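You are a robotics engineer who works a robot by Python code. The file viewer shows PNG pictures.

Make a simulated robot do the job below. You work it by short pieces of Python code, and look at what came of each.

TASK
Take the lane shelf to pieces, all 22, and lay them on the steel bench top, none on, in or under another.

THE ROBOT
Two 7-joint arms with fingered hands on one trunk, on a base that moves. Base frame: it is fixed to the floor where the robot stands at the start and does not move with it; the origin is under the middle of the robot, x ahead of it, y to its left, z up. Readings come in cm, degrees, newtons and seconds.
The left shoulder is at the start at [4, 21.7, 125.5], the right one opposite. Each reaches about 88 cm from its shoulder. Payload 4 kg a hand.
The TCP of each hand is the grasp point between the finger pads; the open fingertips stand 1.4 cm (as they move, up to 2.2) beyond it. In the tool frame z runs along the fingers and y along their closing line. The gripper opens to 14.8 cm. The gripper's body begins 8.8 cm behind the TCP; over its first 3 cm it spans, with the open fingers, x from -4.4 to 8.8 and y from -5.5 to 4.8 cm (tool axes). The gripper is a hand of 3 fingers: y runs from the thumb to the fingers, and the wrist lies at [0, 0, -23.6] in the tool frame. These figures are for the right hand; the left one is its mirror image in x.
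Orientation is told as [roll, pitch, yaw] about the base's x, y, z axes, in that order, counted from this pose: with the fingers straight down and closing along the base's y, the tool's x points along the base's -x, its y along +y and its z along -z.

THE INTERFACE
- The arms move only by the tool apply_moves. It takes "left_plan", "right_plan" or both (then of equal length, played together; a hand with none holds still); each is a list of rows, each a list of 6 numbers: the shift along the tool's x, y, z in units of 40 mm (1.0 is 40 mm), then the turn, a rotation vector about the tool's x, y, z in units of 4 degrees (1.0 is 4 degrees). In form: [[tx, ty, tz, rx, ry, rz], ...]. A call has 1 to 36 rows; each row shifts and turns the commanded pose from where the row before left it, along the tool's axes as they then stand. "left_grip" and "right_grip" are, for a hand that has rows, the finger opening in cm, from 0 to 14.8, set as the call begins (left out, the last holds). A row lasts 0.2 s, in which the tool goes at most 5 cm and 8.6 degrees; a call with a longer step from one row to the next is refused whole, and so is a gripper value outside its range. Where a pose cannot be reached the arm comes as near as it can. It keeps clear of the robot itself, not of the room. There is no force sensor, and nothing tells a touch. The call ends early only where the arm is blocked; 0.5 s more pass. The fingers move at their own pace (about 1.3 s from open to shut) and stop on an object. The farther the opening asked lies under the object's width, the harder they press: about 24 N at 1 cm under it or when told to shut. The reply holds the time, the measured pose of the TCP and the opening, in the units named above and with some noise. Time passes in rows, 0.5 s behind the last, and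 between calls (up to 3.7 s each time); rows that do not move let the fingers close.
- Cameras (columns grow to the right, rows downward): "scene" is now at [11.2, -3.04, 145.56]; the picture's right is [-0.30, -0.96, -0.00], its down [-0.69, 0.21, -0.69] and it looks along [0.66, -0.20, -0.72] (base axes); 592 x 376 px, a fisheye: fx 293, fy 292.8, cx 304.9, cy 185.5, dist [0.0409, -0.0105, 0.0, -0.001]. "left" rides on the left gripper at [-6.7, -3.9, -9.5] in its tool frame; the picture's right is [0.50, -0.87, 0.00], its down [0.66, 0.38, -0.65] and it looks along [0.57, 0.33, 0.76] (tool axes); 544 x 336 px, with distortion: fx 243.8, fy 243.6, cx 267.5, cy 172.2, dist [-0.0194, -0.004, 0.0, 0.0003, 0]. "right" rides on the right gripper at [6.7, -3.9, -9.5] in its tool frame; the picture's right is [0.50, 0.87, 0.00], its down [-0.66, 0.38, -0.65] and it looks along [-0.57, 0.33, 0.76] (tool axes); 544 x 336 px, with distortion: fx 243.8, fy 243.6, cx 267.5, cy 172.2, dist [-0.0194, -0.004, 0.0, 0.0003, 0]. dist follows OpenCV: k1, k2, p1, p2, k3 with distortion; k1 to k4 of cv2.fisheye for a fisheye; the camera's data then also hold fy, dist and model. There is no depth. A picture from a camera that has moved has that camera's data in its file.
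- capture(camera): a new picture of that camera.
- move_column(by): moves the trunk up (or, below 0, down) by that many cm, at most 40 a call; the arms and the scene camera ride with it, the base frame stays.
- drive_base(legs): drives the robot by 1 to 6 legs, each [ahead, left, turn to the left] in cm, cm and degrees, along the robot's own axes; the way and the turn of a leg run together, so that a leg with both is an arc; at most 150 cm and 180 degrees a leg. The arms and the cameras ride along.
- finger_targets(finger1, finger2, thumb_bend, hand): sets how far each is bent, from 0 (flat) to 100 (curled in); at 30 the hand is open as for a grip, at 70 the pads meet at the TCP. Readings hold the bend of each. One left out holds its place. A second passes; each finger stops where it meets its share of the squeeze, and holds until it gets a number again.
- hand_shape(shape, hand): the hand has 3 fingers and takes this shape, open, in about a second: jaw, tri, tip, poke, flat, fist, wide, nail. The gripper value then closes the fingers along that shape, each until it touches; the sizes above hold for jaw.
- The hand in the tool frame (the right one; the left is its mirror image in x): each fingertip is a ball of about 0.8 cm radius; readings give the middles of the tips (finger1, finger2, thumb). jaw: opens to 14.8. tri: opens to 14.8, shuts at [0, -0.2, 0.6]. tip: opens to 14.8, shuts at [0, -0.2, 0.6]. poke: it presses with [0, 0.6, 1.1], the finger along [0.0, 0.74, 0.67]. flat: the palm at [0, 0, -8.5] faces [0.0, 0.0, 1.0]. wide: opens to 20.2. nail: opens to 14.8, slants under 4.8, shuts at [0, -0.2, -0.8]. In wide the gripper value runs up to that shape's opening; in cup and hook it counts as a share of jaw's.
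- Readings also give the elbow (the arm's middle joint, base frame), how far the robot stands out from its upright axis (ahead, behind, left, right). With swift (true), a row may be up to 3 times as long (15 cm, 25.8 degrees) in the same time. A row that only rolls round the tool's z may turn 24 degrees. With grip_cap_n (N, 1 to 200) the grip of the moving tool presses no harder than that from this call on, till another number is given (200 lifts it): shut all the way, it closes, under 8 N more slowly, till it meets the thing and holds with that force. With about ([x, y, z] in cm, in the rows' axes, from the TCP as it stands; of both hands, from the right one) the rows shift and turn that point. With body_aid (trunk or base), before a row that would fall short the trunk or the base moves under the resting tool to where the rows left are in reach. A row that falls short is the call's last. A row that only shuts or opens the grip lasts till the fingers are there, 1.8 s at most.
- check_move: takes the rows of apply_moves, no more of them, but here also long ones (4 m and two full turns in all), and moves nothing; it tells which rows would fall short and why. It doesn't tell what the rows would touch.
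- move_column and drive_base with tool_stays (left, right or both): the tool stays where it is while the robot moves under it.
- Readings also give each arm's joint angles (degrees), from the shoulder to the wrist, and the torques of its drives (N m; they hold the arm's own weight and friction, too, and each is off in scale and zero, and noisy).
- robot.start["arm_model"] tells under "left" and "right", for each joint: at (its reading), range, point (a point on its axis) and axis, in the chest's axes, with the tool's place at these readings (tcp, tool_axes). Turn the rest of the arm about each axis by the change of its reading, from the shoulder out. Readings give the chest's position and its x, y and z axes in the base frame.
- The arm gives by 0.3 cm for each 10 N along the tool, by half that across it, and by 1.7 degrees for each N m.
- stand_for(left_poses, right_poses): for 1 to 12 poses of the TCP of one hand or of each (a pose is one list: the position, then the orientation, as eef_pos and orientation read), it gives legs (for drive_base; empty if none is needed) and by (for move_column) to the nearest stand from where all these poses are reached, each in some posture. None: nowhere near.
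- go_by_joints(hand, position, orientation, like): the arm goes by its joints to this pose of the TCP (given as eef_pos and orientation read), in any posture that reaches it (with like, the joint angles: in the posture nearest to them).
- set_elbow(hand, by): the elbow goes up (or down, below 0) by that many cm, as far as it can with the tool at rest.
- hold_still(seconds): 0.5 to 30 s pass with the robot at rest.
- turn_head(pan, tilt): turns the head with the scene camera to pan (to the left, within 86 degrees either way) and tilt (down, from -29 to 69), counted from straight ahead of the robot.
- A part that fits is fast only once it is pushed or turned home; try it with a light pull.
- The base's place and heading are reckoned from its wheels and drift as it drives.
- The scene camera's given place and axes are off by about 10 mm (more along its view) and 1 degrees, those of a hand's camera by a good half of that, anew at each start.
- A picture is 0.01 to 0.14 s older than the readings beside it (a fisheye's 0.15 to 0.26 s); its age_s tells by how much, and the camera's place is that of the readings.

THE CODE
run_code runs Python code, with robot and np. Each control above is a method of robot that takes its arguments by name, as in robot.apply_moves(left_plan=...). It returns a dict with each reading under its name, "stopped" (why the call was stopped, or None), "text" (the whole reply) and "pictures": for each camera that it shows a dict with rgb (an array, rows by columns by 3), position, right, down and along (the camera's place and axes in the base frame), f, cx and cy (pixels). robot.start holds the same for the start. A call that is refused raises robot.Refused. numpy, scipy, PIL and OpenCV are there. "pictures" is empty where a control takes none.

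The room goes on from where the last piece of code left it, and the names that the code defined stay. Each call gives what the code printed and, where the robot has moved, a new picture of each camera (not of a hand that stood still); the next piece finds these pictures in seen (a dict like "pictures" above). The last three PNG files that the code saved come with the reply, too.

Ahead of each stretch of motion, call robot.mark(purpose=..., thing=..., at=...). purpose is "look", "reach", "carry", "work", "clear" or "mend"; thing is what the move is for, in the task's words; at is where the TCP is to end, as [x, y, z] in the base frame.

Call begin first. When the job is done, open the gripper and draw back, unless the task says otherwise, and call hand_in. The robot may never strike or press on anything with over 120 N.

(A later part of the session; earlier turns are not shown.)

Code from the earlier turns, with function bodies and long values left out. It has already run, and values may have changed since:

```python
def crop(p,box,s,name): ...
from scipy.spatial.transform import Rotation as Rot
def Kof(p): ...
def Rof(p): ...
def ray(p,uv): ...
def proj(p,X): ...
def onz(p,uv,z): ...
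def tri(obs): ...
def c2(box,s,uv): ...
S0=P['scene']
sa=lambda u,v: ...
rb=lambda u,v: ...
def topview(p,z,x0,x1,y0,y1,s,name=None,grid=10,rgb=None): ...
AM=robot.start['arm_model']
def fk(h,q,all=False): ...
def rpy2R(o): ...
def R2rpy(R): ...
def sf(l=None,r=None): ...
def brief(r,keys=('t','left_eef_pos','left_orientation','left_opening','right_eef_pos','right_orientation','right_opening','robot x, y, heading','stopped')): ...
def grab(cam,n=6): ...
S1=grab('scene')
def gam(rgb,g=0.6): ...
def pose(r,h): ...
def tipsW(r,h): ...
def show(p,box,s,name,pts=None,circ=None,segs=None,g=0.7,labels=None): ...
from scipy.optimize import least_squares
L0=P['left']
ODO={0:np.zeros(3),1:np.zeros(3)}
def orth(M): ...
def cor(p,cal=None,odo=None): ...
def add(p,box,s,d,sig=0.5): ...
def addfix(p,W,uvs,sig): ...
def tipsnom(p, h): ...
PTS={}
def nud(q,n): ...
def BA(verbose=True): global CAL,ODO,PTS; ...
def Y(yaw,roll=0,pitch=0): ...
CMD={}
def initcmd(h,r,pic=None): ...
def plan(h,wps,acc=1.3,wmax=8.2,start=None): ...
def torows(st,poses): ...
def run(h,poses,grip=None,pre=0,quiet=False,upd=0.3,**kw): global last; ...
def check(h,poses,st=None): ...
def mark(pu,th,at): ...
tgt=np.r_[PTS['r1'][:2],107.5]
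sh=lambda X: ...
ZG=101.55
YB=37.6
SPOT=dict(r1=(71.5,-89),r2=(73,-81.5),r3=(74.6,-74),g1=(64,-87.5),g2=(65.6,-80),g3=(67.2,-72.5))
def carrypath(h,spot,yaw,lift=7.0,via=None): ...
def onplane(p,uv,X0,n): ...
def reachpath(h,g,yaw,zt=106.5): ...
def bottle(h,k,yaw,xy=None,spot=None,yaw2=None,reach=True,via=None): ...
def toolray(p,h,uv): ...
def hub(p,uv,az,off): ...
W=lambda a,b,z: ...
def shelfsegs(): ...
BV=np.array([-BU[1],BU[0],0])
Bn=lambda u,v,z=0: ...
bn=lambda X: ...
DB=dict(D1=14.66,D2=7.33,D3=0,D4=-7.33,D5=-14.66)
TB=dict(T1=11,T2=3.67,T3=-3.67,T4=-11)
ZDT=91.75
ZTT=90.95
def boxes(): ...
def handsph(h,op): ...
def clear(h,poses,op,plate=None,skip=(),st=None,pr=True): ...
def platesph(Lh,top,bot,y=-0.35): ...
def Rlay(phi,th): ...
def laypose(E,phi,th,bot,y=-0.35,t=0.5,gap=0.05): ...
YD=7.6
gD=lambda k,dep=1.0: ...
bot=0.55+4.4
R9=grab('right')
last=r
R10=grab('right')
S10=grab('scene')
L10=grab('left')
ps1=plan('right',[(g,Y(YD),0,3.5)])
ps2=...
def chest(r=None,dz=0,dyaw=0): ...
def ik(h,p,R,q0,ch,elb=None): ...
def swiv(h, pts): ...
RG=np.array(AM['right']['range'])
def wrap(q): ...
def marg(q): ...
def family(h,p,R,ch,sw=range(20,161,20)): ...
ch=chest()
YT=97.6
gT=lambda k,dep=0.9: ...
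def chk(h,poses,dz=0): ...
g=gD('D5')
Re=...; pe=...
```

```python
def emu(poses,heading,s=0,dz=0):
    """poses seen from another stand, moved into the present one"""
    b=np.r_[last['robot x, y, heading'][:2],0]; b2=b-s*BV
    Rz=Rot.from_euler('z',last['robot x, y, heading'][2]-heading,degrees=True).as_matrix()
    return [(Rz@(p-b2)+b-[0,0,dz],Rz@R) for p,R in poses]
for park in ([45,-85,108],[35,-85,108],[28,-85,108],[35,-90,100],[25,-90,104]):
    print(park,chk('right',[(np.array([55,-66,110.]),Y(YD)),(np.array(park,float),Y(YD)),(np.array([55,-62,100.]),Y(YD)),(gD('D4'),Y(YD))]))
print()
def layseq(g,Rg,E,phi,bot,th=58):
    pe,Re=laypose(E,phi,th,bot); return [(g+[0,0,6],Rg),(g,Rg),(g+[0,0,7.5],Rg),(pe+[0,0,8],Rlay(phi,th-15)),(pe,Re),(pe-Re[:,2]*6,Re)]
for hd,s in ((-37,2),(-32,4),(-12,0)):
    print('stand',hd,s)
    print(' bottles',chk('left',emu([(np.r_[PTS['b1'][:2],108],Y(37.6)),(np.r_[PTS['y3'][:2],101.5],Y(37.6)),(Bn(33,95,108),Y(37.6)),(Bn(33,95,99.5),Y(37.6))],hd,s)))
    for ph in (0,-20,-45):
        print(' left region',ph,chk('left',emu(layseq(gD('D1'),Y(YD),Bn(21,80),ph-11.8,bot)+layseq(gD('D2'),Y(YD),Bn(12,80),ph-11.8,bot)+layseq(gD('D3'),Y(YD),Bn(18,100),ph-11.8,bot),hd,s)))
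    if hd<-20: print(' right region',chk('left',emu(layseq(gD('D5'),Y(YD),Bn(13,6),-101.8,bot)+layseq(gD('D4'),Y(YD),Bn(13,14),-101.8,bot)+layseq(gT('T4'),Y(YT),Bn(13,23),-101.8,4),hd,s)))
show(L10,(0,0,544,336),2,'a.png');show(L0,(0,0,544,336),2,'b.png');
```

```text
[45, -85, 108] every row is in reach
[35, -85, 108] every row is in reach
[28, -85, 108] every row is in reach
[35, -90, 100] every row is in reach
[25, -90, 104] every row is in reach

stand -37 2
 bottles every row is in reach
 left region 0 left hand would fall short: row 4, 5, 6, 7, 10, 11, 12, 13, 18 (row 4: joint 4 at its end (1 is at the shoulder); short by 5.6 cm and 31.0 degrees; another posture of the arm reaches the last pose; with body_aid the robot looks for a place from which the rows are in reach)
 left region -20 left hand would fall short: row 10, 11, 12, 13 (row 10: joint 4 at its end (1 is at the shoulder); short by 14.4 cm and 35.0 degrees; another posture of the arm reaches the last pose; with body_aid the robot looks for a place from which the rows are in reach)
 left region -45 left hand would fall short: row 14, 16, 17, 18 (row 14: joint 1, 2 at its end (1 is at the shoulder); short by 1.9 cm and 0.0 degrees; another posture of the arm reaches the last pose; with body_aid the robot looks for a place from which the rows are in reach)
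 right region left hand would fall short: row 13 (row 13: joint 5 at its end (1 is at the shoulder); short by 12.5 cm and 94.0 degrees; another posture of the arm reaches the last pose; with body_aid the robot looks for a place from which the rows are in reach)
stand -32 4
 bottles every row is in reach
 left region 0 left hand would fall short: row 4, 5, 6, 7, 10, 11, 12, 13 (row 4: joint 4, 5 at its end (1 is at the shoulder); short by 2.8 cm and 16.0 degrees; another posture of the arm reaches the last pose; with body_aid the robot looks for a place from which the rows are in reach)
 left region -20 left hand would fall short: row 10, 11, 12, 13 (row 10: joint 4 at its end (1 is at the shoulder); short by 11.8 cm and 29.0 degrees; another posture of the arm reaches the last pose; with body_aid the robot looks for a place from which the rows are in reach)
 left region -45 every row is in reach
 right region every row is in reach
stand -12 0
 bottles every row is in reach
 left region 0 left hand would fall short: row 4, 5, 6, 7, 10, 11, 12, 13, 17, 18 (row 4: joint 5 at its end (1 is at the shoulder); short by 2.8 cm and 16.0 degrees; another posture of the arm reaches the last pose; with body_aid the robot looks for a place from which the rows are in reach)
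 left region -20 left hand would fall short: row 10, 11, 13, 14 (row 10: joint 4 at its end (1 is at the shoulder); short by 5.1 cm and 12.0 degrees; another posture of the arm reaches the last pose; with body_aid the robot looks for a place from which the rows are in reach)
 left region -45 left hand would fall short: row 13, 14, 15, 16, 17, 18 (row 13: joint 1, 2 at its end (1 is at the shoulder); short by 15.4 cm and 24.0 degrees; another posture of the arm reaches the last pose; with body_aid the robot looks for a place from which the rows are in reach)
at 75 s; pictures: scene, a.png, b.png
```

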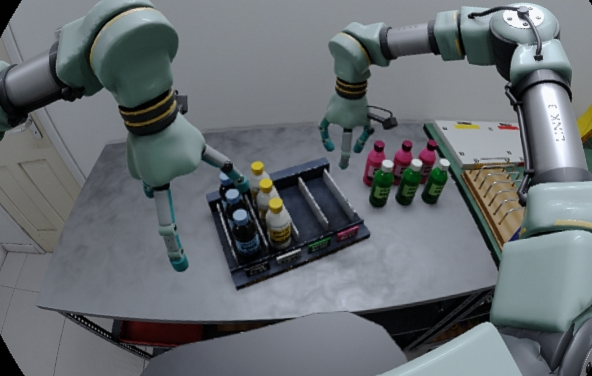

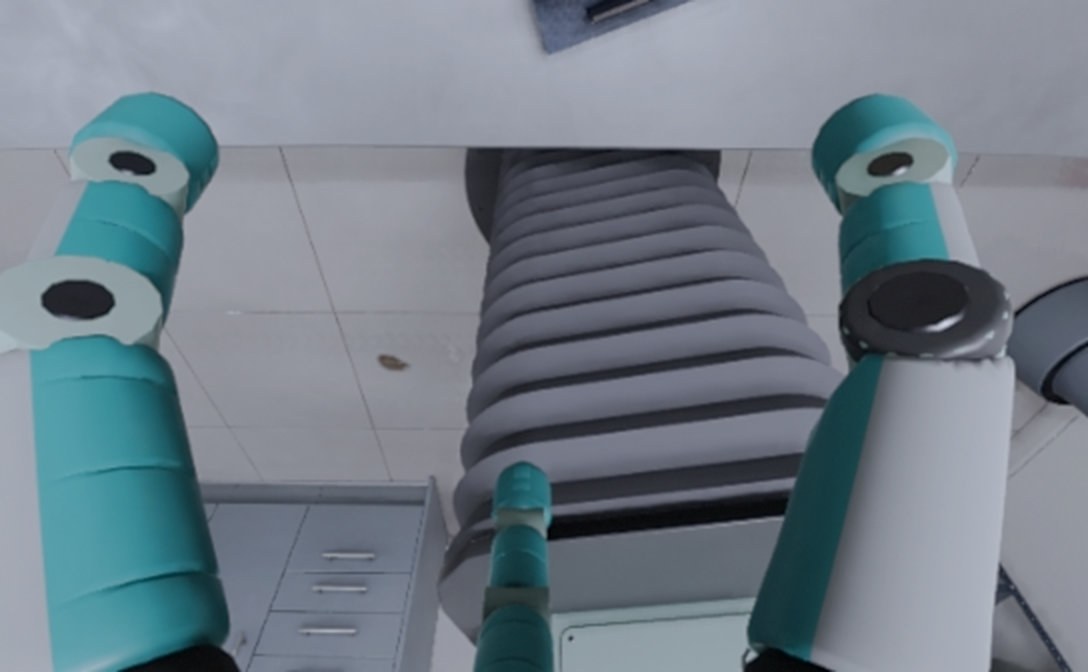

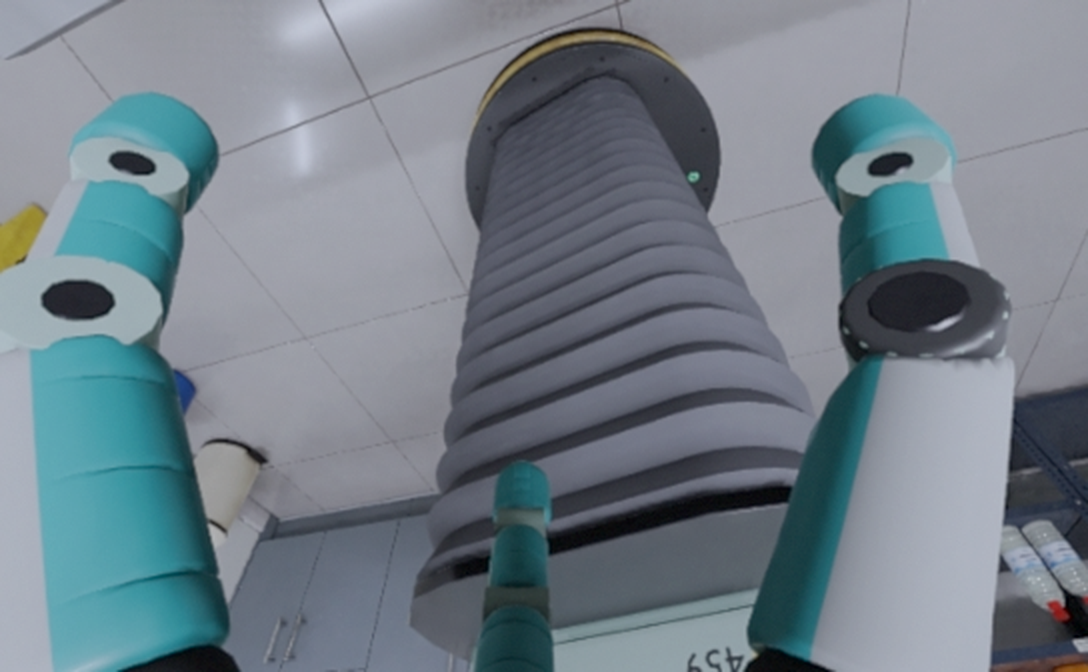

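```python
gt=gT('T4')
for via in (None,[55,-64,104],[52,-68,104],[50,-72,104],[48,-76,104],[45,-62,104],[45,-70,100]):
    w=([(np.array(via,float),Y(55),5,4.5)] if via else [])+[(gt+[0,0,6],Y(YT),3,4.5),(gt,Y(YT),0,2)]
    ps=plan('right',w); print(via,len(ps),chk('right',ps)[:150], '| then D4:',chk('right',ps+[(gt+[0,0,7],Y(YT)),(gD('D4')+[0,0,6],Y(YD)),(gD('D4'),Y(YD))])[:70])
show(S0,(480,110,592,220),8,'a.png');show(S10,(410,110,550,280),6,'b.png');show(S1,(490,150,592,300),6,'c.png');
```

```text
None 17 every row is in reach | then D4: right hand would fall short: row 19, 20 (row 19: joint 1, 2 at its end
[55, -64, 104] 17 every row is in reach | then D4: right hand would fall short: row 19, 20 (row 19: joint 1, 2 at its end
[52, -68, 104] 17 every row is in reach | then D4: right hand would fall short: row 19, 20 (row 19: joint 1, 2 at its end
[50, -72, 104] 17 every row is in reach | then D4: right hand would fall short: row 19, 20 (row 19: joint 1, 2 at its end
[48, -76, 104] 17 every row is in reach | then D4: right hand would fall short: row 19, 20 (row 19: joint 1, 2 at its end
[45, -62, 104] 17 every row is in reach | then D4: right hand would fall short: row 19, 20 (row 19: joint 1, 2 at its end
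[45, -70, 100] 17 every row is in reach | then D4: right hand would fall short: row 19, 20 (row 19: joint 1, 2 at its end
at 75 s; pictures: scene, a.png, b.png, c.png
```

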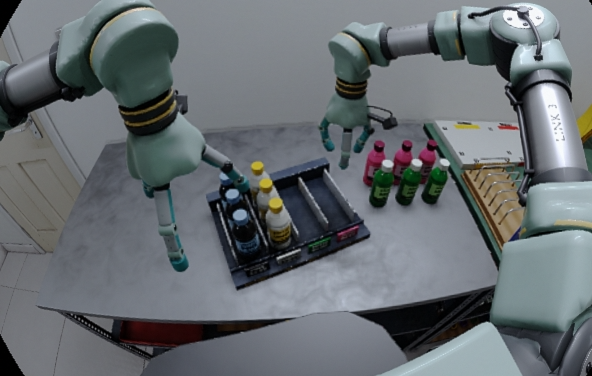

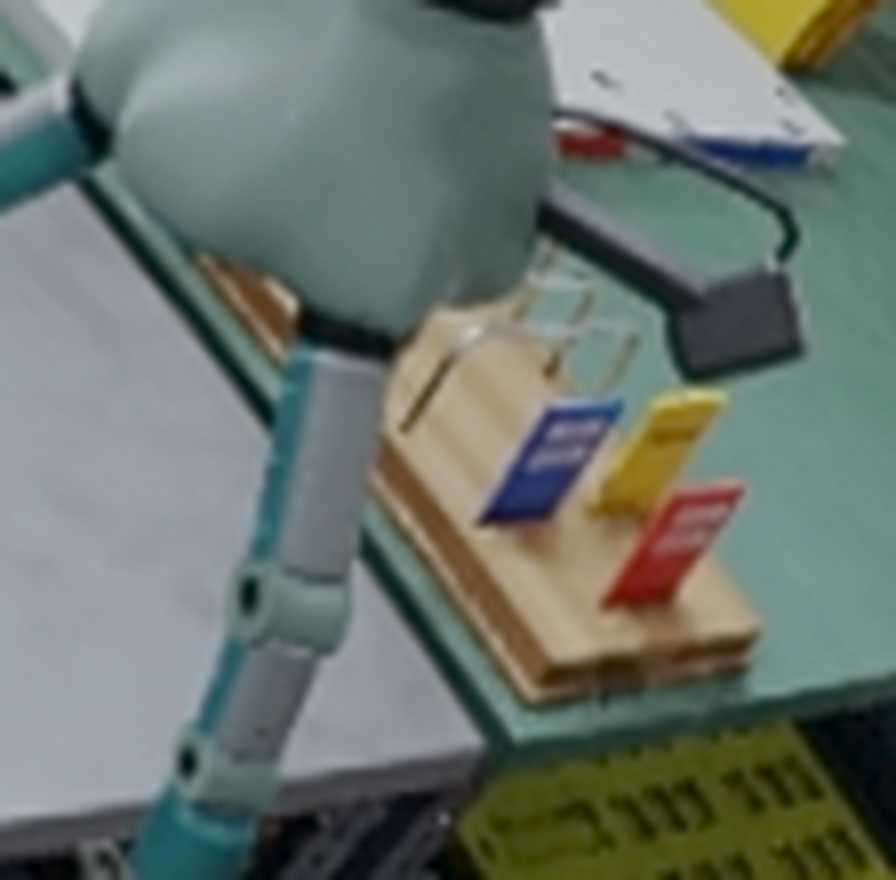

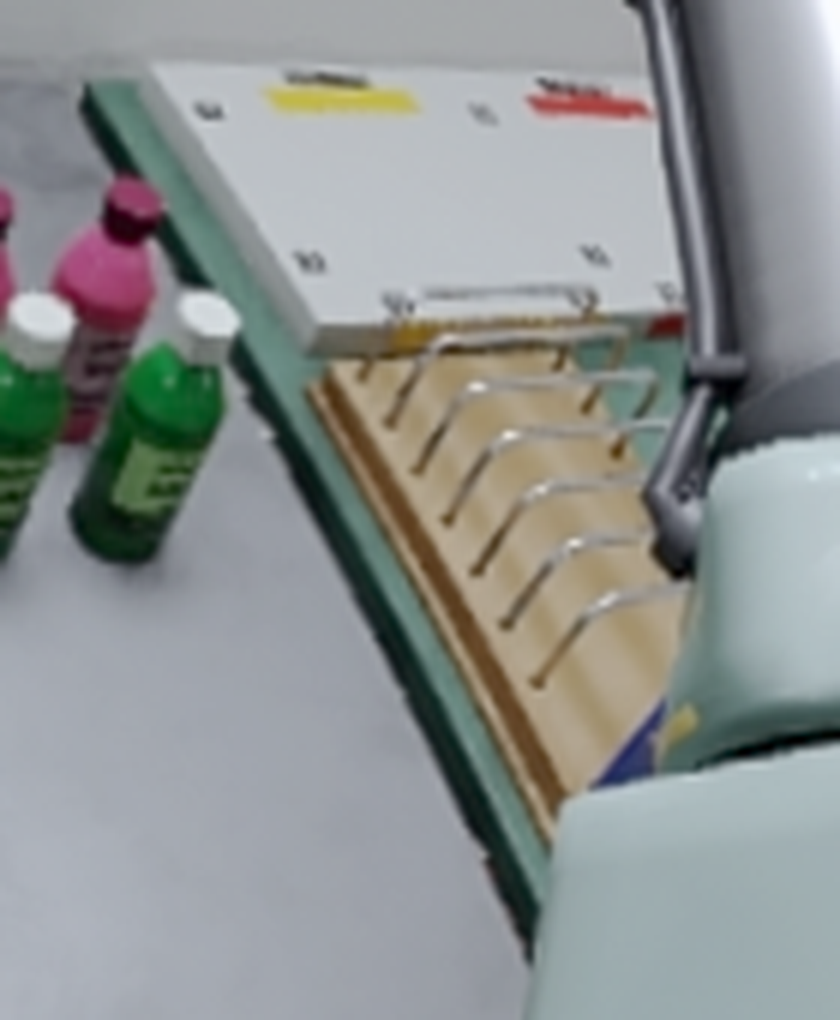

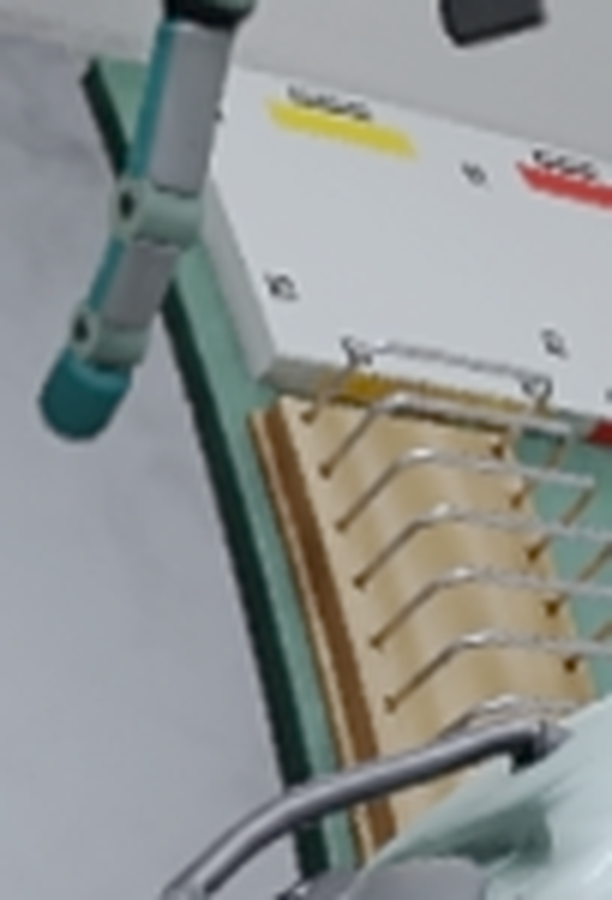

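```python
YD2=187.6
botT=0.55+3.7
def coarse(g,Rg,E,phib,bot,th,up=6,via=None):
    pe,Re=laypose(E,phib-11.8,th,bot)
    s=[(g+[0,0,up],Rg),(g,Rg),(g+[0,0,up],Rg)]
    if via is not None: s.append(via)
    return s+[(pe+[0,0,5],Rlay(phib-11.8,th-12)),(pe,Re),(pe-Re[:,2]*5+[0,0,1],Re)]
for pt,tht in ((90,52),(75,52),(90,45)):
  for pd in (45,60):
    seq=coarse(gT('T4'),Y(YT),Bn(7,47),pt,botT,tht)+coarse(gT('T3'),Y(YT),Bn(8,38.5),pt,botT,tht)
    gD2=lambda k,dep=1.0:W(0.03,DB[k]-0.35,ZDT-dep+0.55)
    via=(np.array([55,-64,99.]),Y(160))
    seq+=coarse(gD2('D5'),Y(YD2),Bn(19,24),pd,bot,55,7.5,via)+coarse(gD2('D4'),Y(YD2),Bn(13,18),pd,bot,55,7.5,via)
    print(pt,tht,pd,len(seq),chk('right',seq))
for nm,(p,R) in [('layT',laypose(Bn(7,47),78.2,52,botT)),('layD',laypose(Bn(19,24),33.2,55,bot)),('D5',(gD2('D5'),Y(YD2)))]:
    print(nm,p); family('right',p,R,chest())
```

```text
90 52 45 26 right hand would fall short: row 5, 6, 7, 8, 9, 11, 13, 14, 15, 16, 17, 20, 21, 22, 23, 24 (row 5: joint 1, 5 at its end (1 is at the shoulder); short by 5.1 cm and 12.0 degrees; another posture of the arm reaches the last pose; with body_aid the robot looks for a place from which the rows are in reach)
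90 52 60 26 right hand would fall short: row 5, 6, 7, 8, 9, 11, 13, 14, 15, 16, 17, 20, 21, 22, 23, 24 (row 5: joint 1, 5 at its end (1 is at the shoulder); short by 5.1 cm and 12.0 degrees; another posture of the arm reaches the last pose; with body_aid the robot looks for a place from which the rows are in reach)
75 52 45 26 right hand would fall short: row 4, 5, 6, 7, 8, 9, 11, 13, 14, 15, 16, 17, 20, 21, 22, 23, 24 (row 4: joint 1, 4, 5 at its end (1 is at the shoulder); short by 3.3 cm and 15.0 degrees; another posture of the arm reaches the last pose; with body_aid the robot looks for a place from which the rows are in reach)
75 52 60 26 right hand would fall short: row 4, 5, 6, 7, 8, 9, 11, 13, 14, 15, 16, 17, 20, 21, 22, 23, 24 (row 4: joint 1, 4, 5 at its end (1 is at the shoulder); short by 3.3 cm and 15.0 degrees; another posture of the arm reaches the last pose; with body_aid the robot looks for a place from which the rows are in reach)
90 45 45 26 right hand would fall short: row 5, 6, 7, 8, 9, 13, 14, 15, 16, 17, 20, 21, 22, 23, 24 (row 5: joint 1 at its end (1 is at the shoulder); short by 4.2 cm and 10.0 degrees; another posture of the arm reaches the last pose; with body_aid the robot looks for a place from which the rows are in reach)
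90 45 60 26 right hand would fall short: row 5, 6, 7, 8, 9, 13, 14, 15, 16, 17, 20, 21, 22, 23, 24 (row 5: joint 1 at its end (1 is at the shoulder); short by 4.2 cm and 10.0 degrees; another posture of the arm reaches the last pose; with body_aid the robot looks for a place from which the rows are in reach)
layT [ 48.07 -51.16  88.34]
   20 [  -4.   15.   15.  124. -155.  130. -106.] m 9 | alt [ 176.  165. -165.] m -18
   40 [  -6.   30.    3.  124. -134.  102.  -86.] m 20 | alt [ 174.  150. -177.] m -30
   60 [  -5.   45.  -11.  124. -120.   78.  -72.] m 20 | alt [175. 135. 169.] m -22
   80 [   4.   59.  -31.  124. -108.   54.  -63.] m 20 | alt [-176.  121.  149.] m -110
   100 [ 31.  69. -69. 124. -97.  32. -56.] m 20 | alt [-149.  111.  111.] m -83
   120 [  74.   68. -122.  124.  -76.   10.  -60.] m 20 | alt [-106.  112.   58.] m -40
   140 [  96.   56. -154.  124.   76.   14.  151.] m -7 | alt [-84. 124.  26.] m -18
   160 [ 102.   42. -172.  124.   80.   36.  141.] m -25 | alt [-78. 138.   8.] m -12
layD [ 52.37 -75.04  88.56]
   20 [  -8.   16.   48.  113. -147.  113.  -93.] m 17 | alt [ 172.  164. -132.] m -17
   40 [ -18.   27.   38.  113. -129.   89.  -77.] m 31 | alt [ 162.  153. -142.] m -6
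   60 [ -28.   39.   29.  113. -115.   66.  -65.] m 31 | alt [ 152.  141. -151.] m -4
   80 [ -36.   52.   22.  113. -101.   44.  -57.] m 30 | alt [ 144.  128. -158.] m -11
   100 [-45.  66.  15. 113. -84.  23. -55.] m 21 | alt [ 135.  114. -165.] m -18
   120 [ -57.   80.   13.  113.   -6.    6. -118.] m 9 | alt [ 123.  100. -167.] m -20
   140 none
   160 [121.  72. 166. 113.  78.  43. 153.] m -19 | alt [-59. 108. -14.] m 7
D5 [ 69.78 -61.68  91.3 ]
   20 none
   40 [  48.   27.  -30.   83.  159.  153. -136.] m 5 | alt [-132.  153.  150.] m -66
   60 [  57.   35.  -50.   83. -166.  130. -108.] m -2 | alt [-123.  145.  130.] m -57
   80 [  70.   41.  -75.   83. -140.  109.  -91.] m 24 | alt [-110.  139.  105.] m -44
   100 [  85.   41. -101.   83. -118.   89.  -80.] m 46 | alt [-95. 139.  79.] m -29
   120 [  98.   36. -126.   83.  -98.   71.  -75.] m 21 | alt [-82. 144.  54.] m -16
   140 [ 108.   28. -148.   83.  -75.   54.  -76.] m -1 | alt [-72. 152.  32.] m -6
   160 [ 112.   17. -166.   83.  -46.   41.  -87.] m -19 | alt [-68. 163.  14.] m -16
at 75 s; pictures: scene
```

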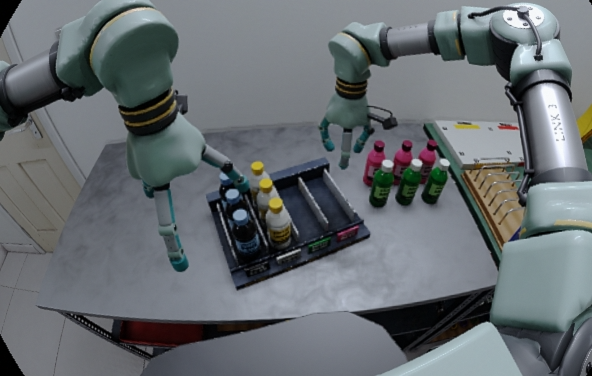

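```python
q=cor(L0)
for uv in [(510,200),(543,188),(512,225),(520,285)]:
    print(uv,ray(q,uv),[onz(q,uv,z)[:2] for z in (0,10,50,90)])
q=cor(L10)
for uv in [(502,285),(530,325),(520,205),(540,170)]:
    print(uv,[onz(q,uv,z)[:2] for z in (0,10,50)])
topview(cor(L0),0,-200,80,-250,150,3,'a.png',grid=50)
topview(cor(L10),0,-200,80,-250,150,3,'b.png',grid=50);
```

```text
(510, 200) [-0.8  -0.37 -0.47] [array([-167.94, -108.18]), array([-151.03, -100.45]), array([-83.38, -69.53]), array([-15.73, -38.61])]
(543, 188) [-0.77 -0.44 -0.46] [array([-165.52, -130.03]), array([-148.8 , -120.56]), array([-81.93, -82.66]), array([-15.05, -44.76])]
(512, 225) [-0.84 -0.34 -0.42] [array([-207.18, -112.82]), array([-187.13, -104.72]), array([-106.95,  -72.32]), array([-26.77, -39.92])]
(520, 285) [-0.92 -0.28 -0.29] [array([-356.25, -134.57]), array([-324.3 , -124.73]), array([-196.5 ,  -85.38]), array([-68.69, -46.03])]
(502, 285) [array([-279.47, -252.55]), array([-252.4 , -234.95]), array([-144.12, -164.56])]
(530, 325) [array([-465.7 , -374.82]), array([-423.76, -347.46]), array([-256.  , -238.02])]
(520, 205) [array([-121.06, -201.84]), array([-106.64, -188.29]), array([ -48.95, -134.09])]
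(540, 170) [array([ -82.87, -198.45]), array([ -71.5 , -185.17]), array([ -26.01, -132.05])]
at 75 s; pictures: a.png, b.png
```

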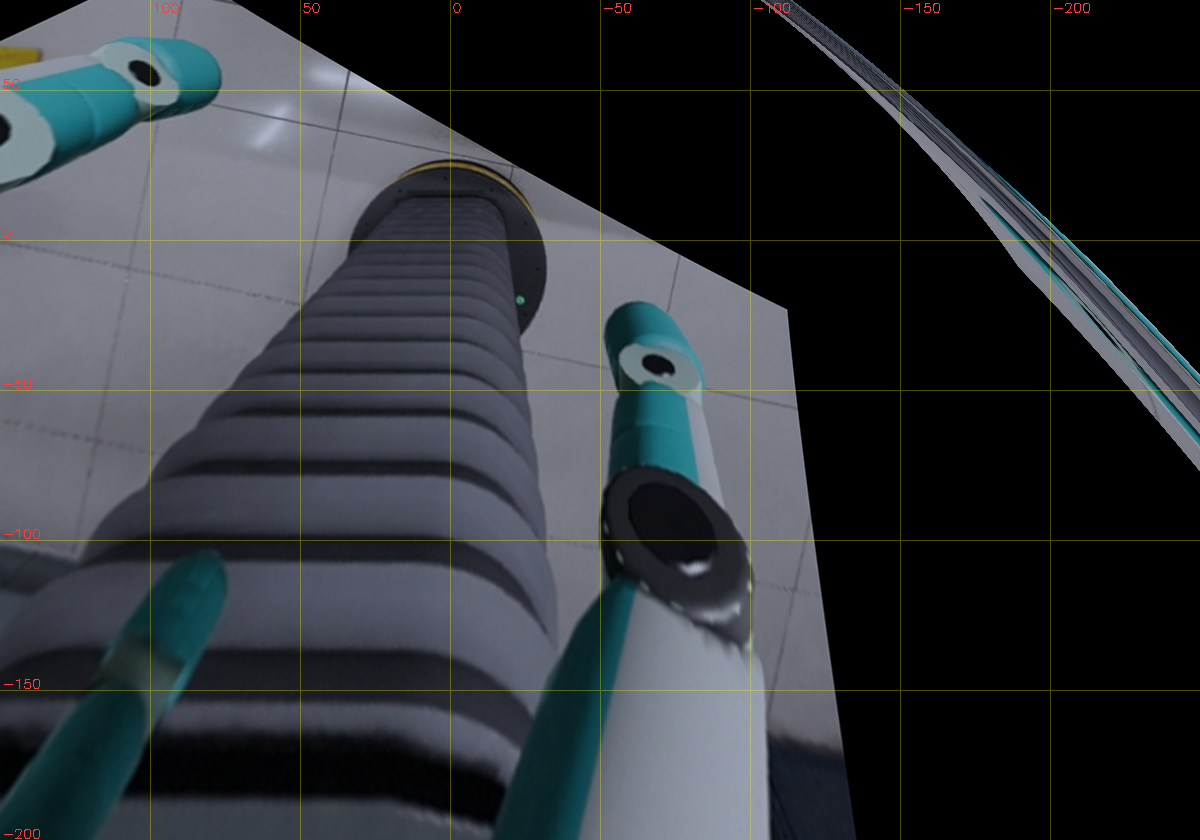

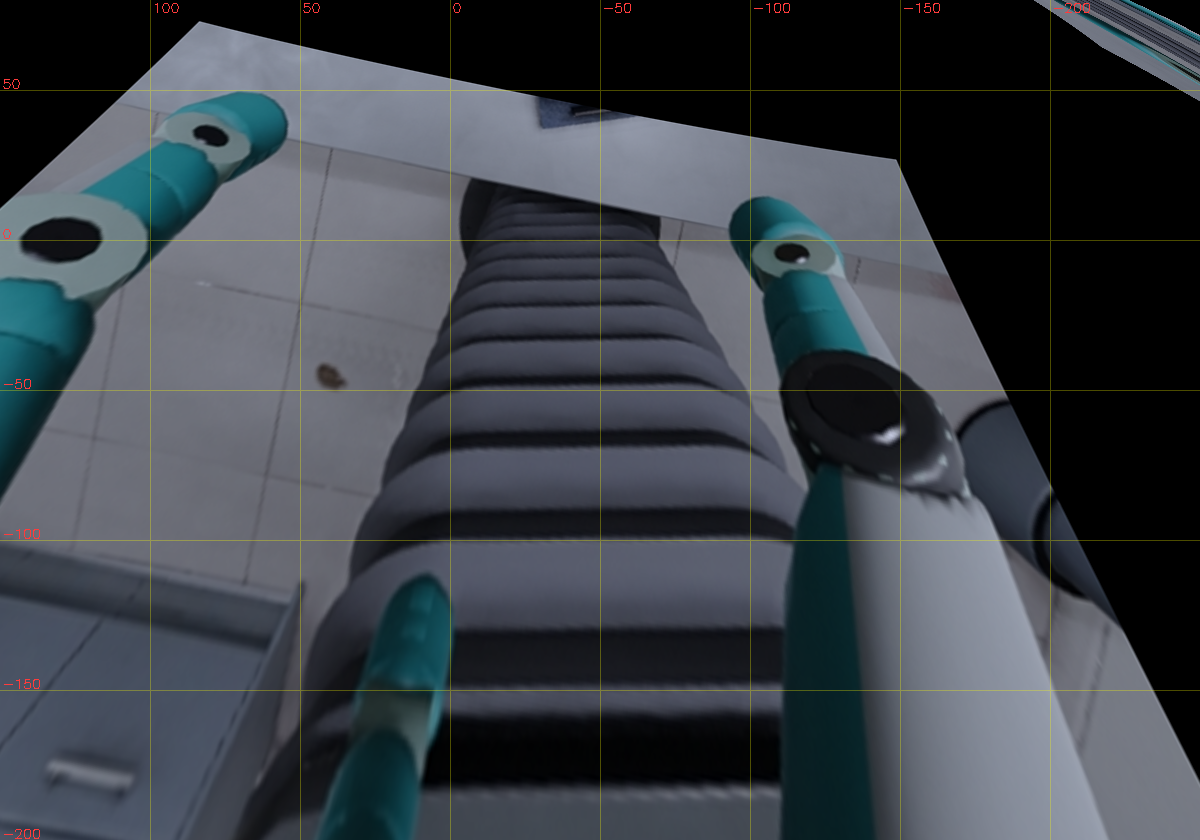

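```python
res={}
for park in ([46,-78,108],[44,-82,108],[42,-85,108],[38,-85,108],[42,-88,106]):
    park=np.array(park,float)
    ps=plan('right',[(np.array([56,-66,108.]),Y(40),8,4.5),(park,Y(YT),0,4.5)])
    o=chk('right',ps+[(gT('T3')+[0,0,6],Y(YT)),(gT('T3'),Y(YT)),(gD('D4')+[0,0,6],Y(YD)),(gD('D4'),Y(YD))]); print(park,len(ps),o[:120]); res[tuple(park)]=(ps,o)
ok=[k for k,v in res.items() if v[1].startswith('every')]
if ok:
    ps=res[ok[0]][0]; clear('right',ps,5.2)
    mark('clear','lane shelf',ps[-1][0]); r=run('right',ps); print(r['right_elbow'])
```

```text
[ 46. -78. 108.] 15 right hand would fall short: row 16, 17, 18, 19 (row 16: joint 1, 2 at its end (1 is at the shoulder); short by 0.7 cm a
[ 44. -82. 108.] 15 every row is in reach
[ 42. -85. 108.] 15 every row is in reach
[ 38. -85. 108.] 15 every row is in reach
[ 42. -88. 106.] 15 every row is in reach
  clear: hand-g3 6.3@2, hand-r3 8.6@0, hand-D5 11.4@0, hand-g2 11.8@4, hand-D4 12.6@0, hand-wall 12.8@0
t 78.4 n 15 right [ 44.1  -81.9  107.93] [-0.1, -0.4, 97.4] open 5.1 err [ 0.1   0.1  -0.07] [ 0.41 -0.05 -0.2 ] q [24.2, 106.7, -25.0, 125.1, -106.9, 97.3, -8.8]  
[18.21, -92.15, 135.2]
at 78 s; pictures: scene, right
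```

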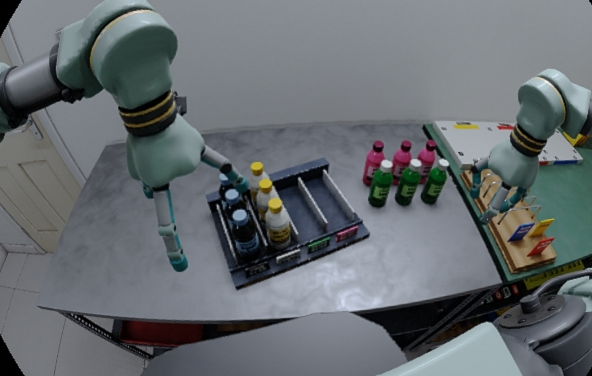

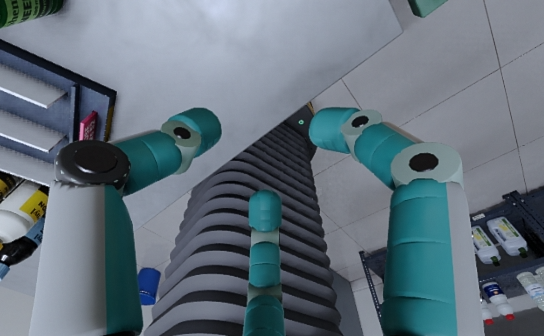

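```python
R11=grab('right');R11['stand']=2;S11=grab('scene');S11['stand']=2
mark('reach','black bottle (front)',np.r_[PTS['b1'][:2],ZG])
r=robot.drive_base(legs=[[0,0,-15.5]]); brief(r); r1_=r
r=robot.turn_head(pan=3,tilt=48); last=r; brief(r); print(r['head pan, tilt'])
CUR=3;ODO[3]=np.zeros(3)
S12=grab('scene');S12['stand']=3;L12=grab('left');L12['stand']=3;R12=grab('right');R12['stand']=3
for h,pic in (('right',R12),('left',L12)):
    initcmd(h,last); t,Rw=tipsnom(pic,h); CMD[h][0]=(CMD[h][0]+t+pose(r1_,h)[0])/3
show(cor(S12),(200,110,470,300),5,'a.png',segs=shelfsegs(),g=0.6)
show(cor(L12),(0,0,544,336),2.5,'b.png',segs=shelfsegs(),g=0.6);
```

```text
t 79.8 | left_eef_pos [52.26, -40.45, 115.89] | left_orientation [0.1, 0.2, 3.5] | left_opening 14.8 | right_eef_pos [30.83, -88.1, 107.83] | right_orientation [-0.1, -0.3, 82.1] | right_opening 5.1 | robot x, y, heading [14.16, -35.44, -14.2] | stopped None
t 81.1 | left_eef_pos [52.09, -40.53, 115.88] | left_orientation [0.2, 0.2, 3.5] | left_opening 14.8 | right_eef_pos [30.81, -88.17, 107.79] | right_orientation [-0.2, -0.3, 82.1] | right_opening 5.1 | robot x, y, heading [14.15, -35.44, -14.2] | stopped None
[3.0, 48.0]
at 81 s; pictures: scene, right, left, a.png, b.png
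```

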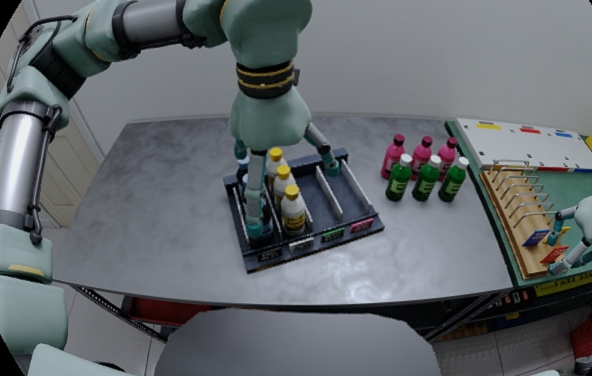

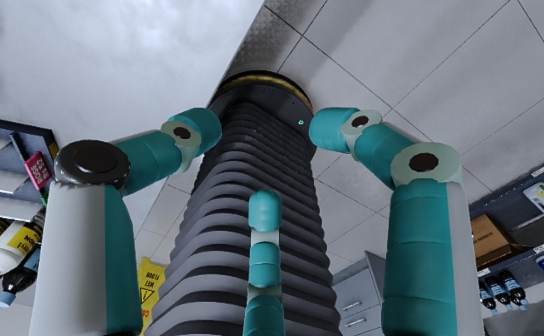

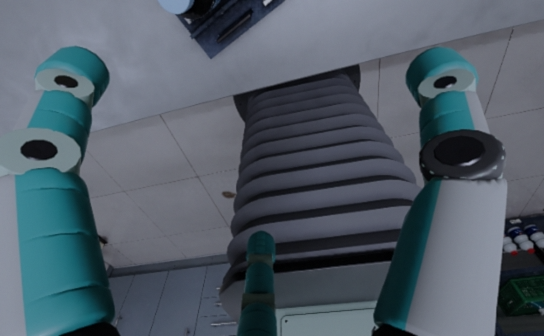

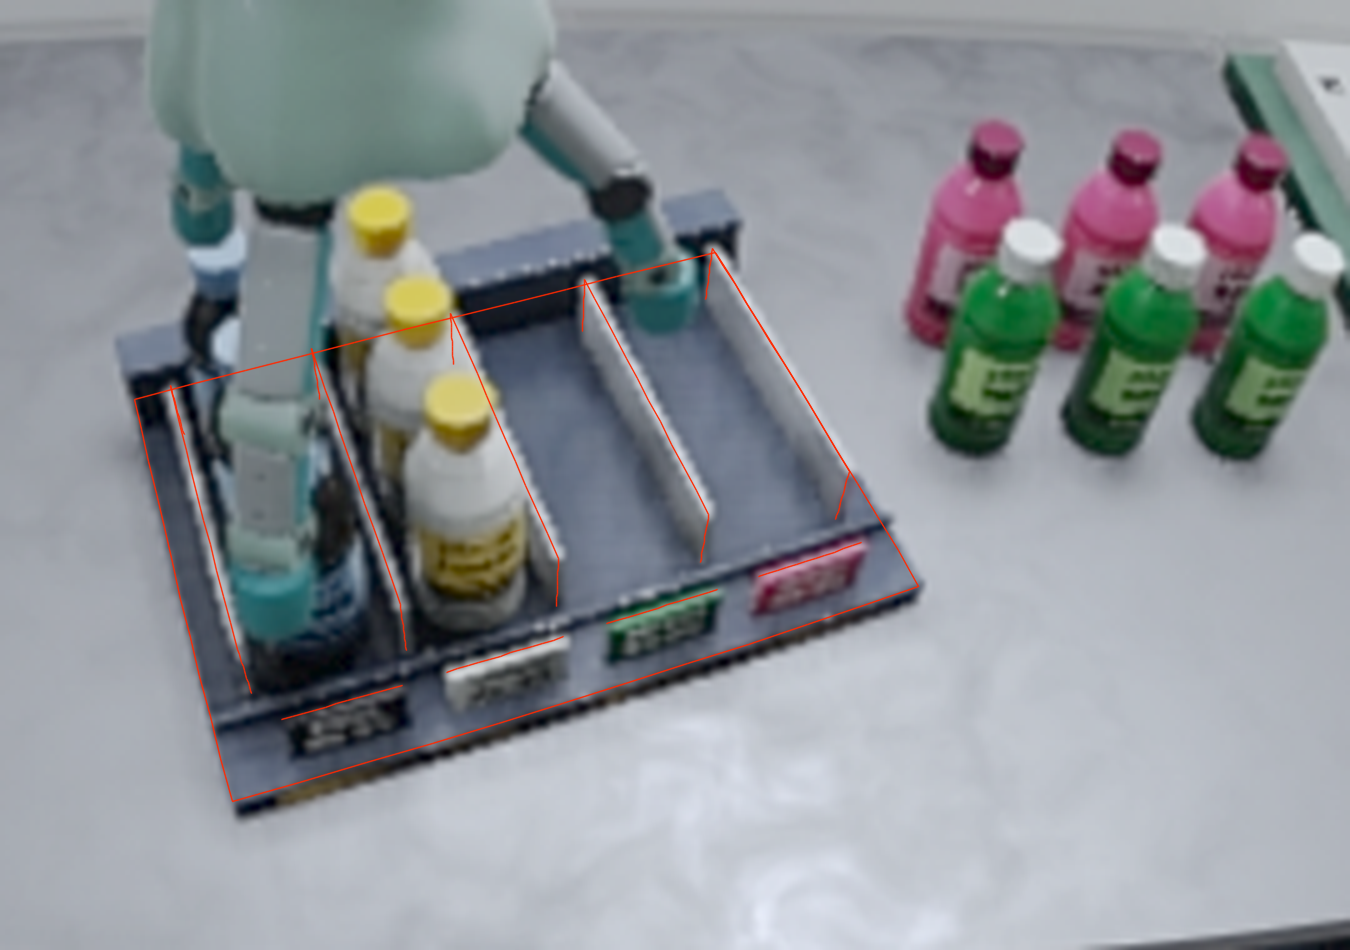

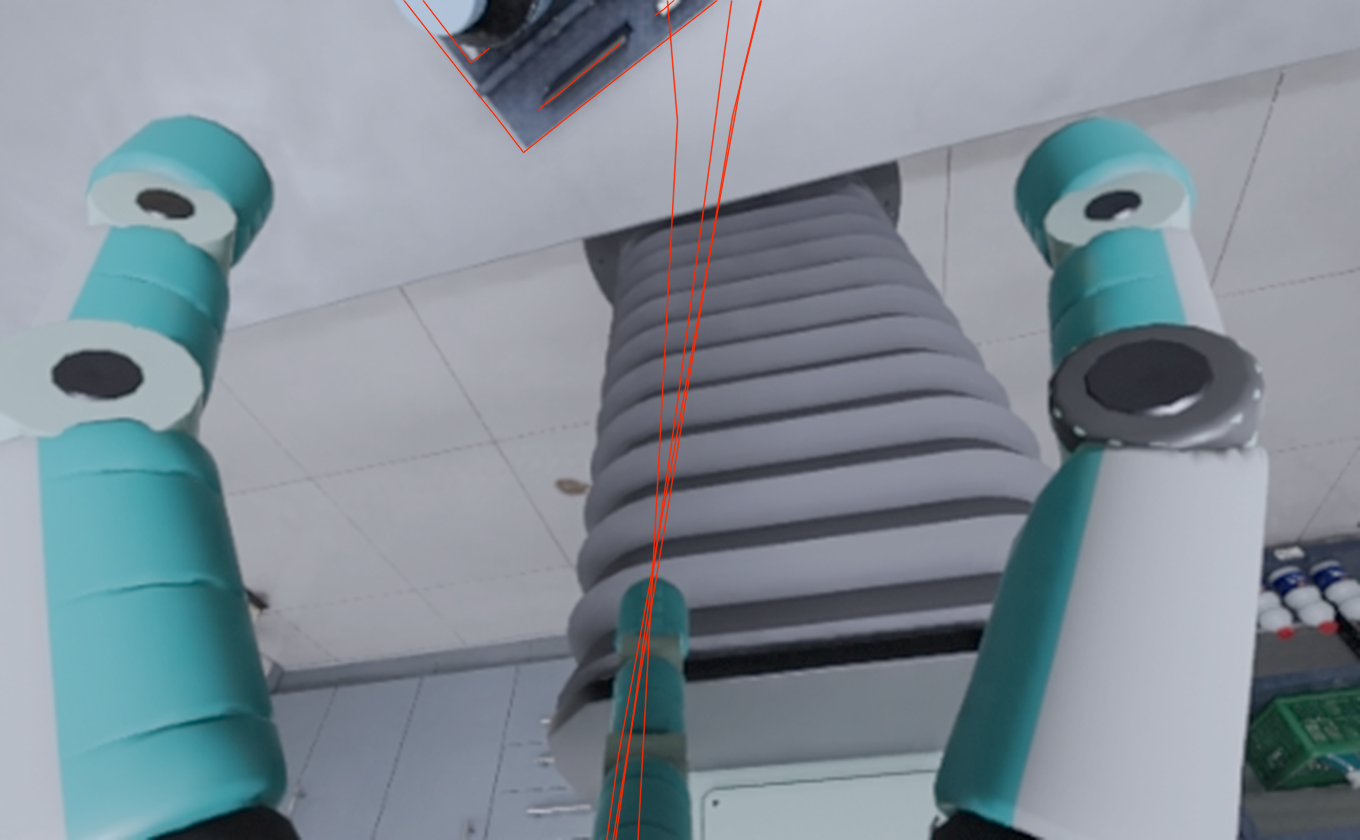

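```python
add(S12,(200,110),5,dict(y1=(462,398),y2=(418,299),y3=(380,207),D3f=(561,556),D4f=(711,512),D5b=(716,251),FRt=(921,586),FLt=(236,803)),0.6)
SPOT.update(dict(b1=Bn(32.3,92.6)[:2],b2=Bn(32.3,85.3)[:2],b3=Bn(32.3,78)[:2],y1=Bn(25,92.6)[:2],y2=Bn(25,85.3)[:2],y3=Bn(25,78)[:2]))
seq=[]
for k in ('b1','b2','b3','y1','y2','y3'): seq+=[(np.r_[PTS[k][:2],106.5],Y(YB)),(np.r_[PTS[k][:2],ZG],Y(YB)),(np.r_[PTS[k][:2],ZG+7],Y(YB)),(np.r_[SPOT[k],ZG+5.5],Y(18.2)),(np.r_[SPOT[k],ZG-2.1],Y(18.2))]
print(chk('left',seq))
tgt=np.r_[PTS['b1'][:2],107.0]
ps=plan('left',[(np.r_[PTS['b1'][:2],110],Y(YB),3,4.5),(tgt,Y(YB),0,3)])
r=run('left',ps,grip=5.2)
L13=grab('left');L13['stand']=3;S13=grab('scene');S13['stand']=3
show(cor(L13),(100,0,460,260),3.8,'a.png',[PTS[k] for k in PTS],labels=list(PTS),g=0.6);
```

```text
Traceback (most recent call last):
  File "code36", line 6, in <module>
    print(chk('left',seq))
          ~~~^^^^^^^^^^^^
  File "code29", line 3, in chk
    o=robot.check_move(**{h+'_plan':torows(CMD[h],[(p+[0,0,dz],R) for p,R in poses])}); return o['text'].split('\n')[0][:330]
Refused: row 26 goes too far
at 81 s; pictures: scene
```

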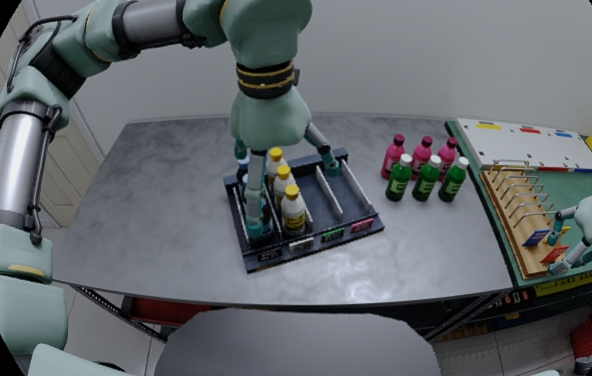

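```python
a,b=chk('left',seq[:15]),chk('left',seq[15:]); print(a,'|',b)
assert a.startswith('every') and b.startswith('every')
tgt=np.r_[PTS['b1'][:2],107.0]
ps=plan('left',[(np.r_[PTS['b1'][:2],110],Y(YB),3,4.5),(tgt,Y(YB),0,3)])
r=run('left',ps,grip=5.2)
L13=grab('left');L13['stand']=3;S13=grab('scene');S13['stand']=3
show(cor(L13),(100,0,460,260),3.8,'a.png',[PTS[k] for k in PTS],labels=list(PTS),g=0.6);
```

```text
every row is in reach | every row is in reach
t 84.2 n 9 left [ 60.27 -36.41 107.13] [0.0, -0.1, 37.3] open 5.24 err [-0.28  0.21  0.13] [ 0.06 -0.08 -0.3 ] q [98.3, 29.7, -91.2, 109.8, -117.9, 109.9, 6.1]
at 84 s; pictures: scene, left, a.png
```

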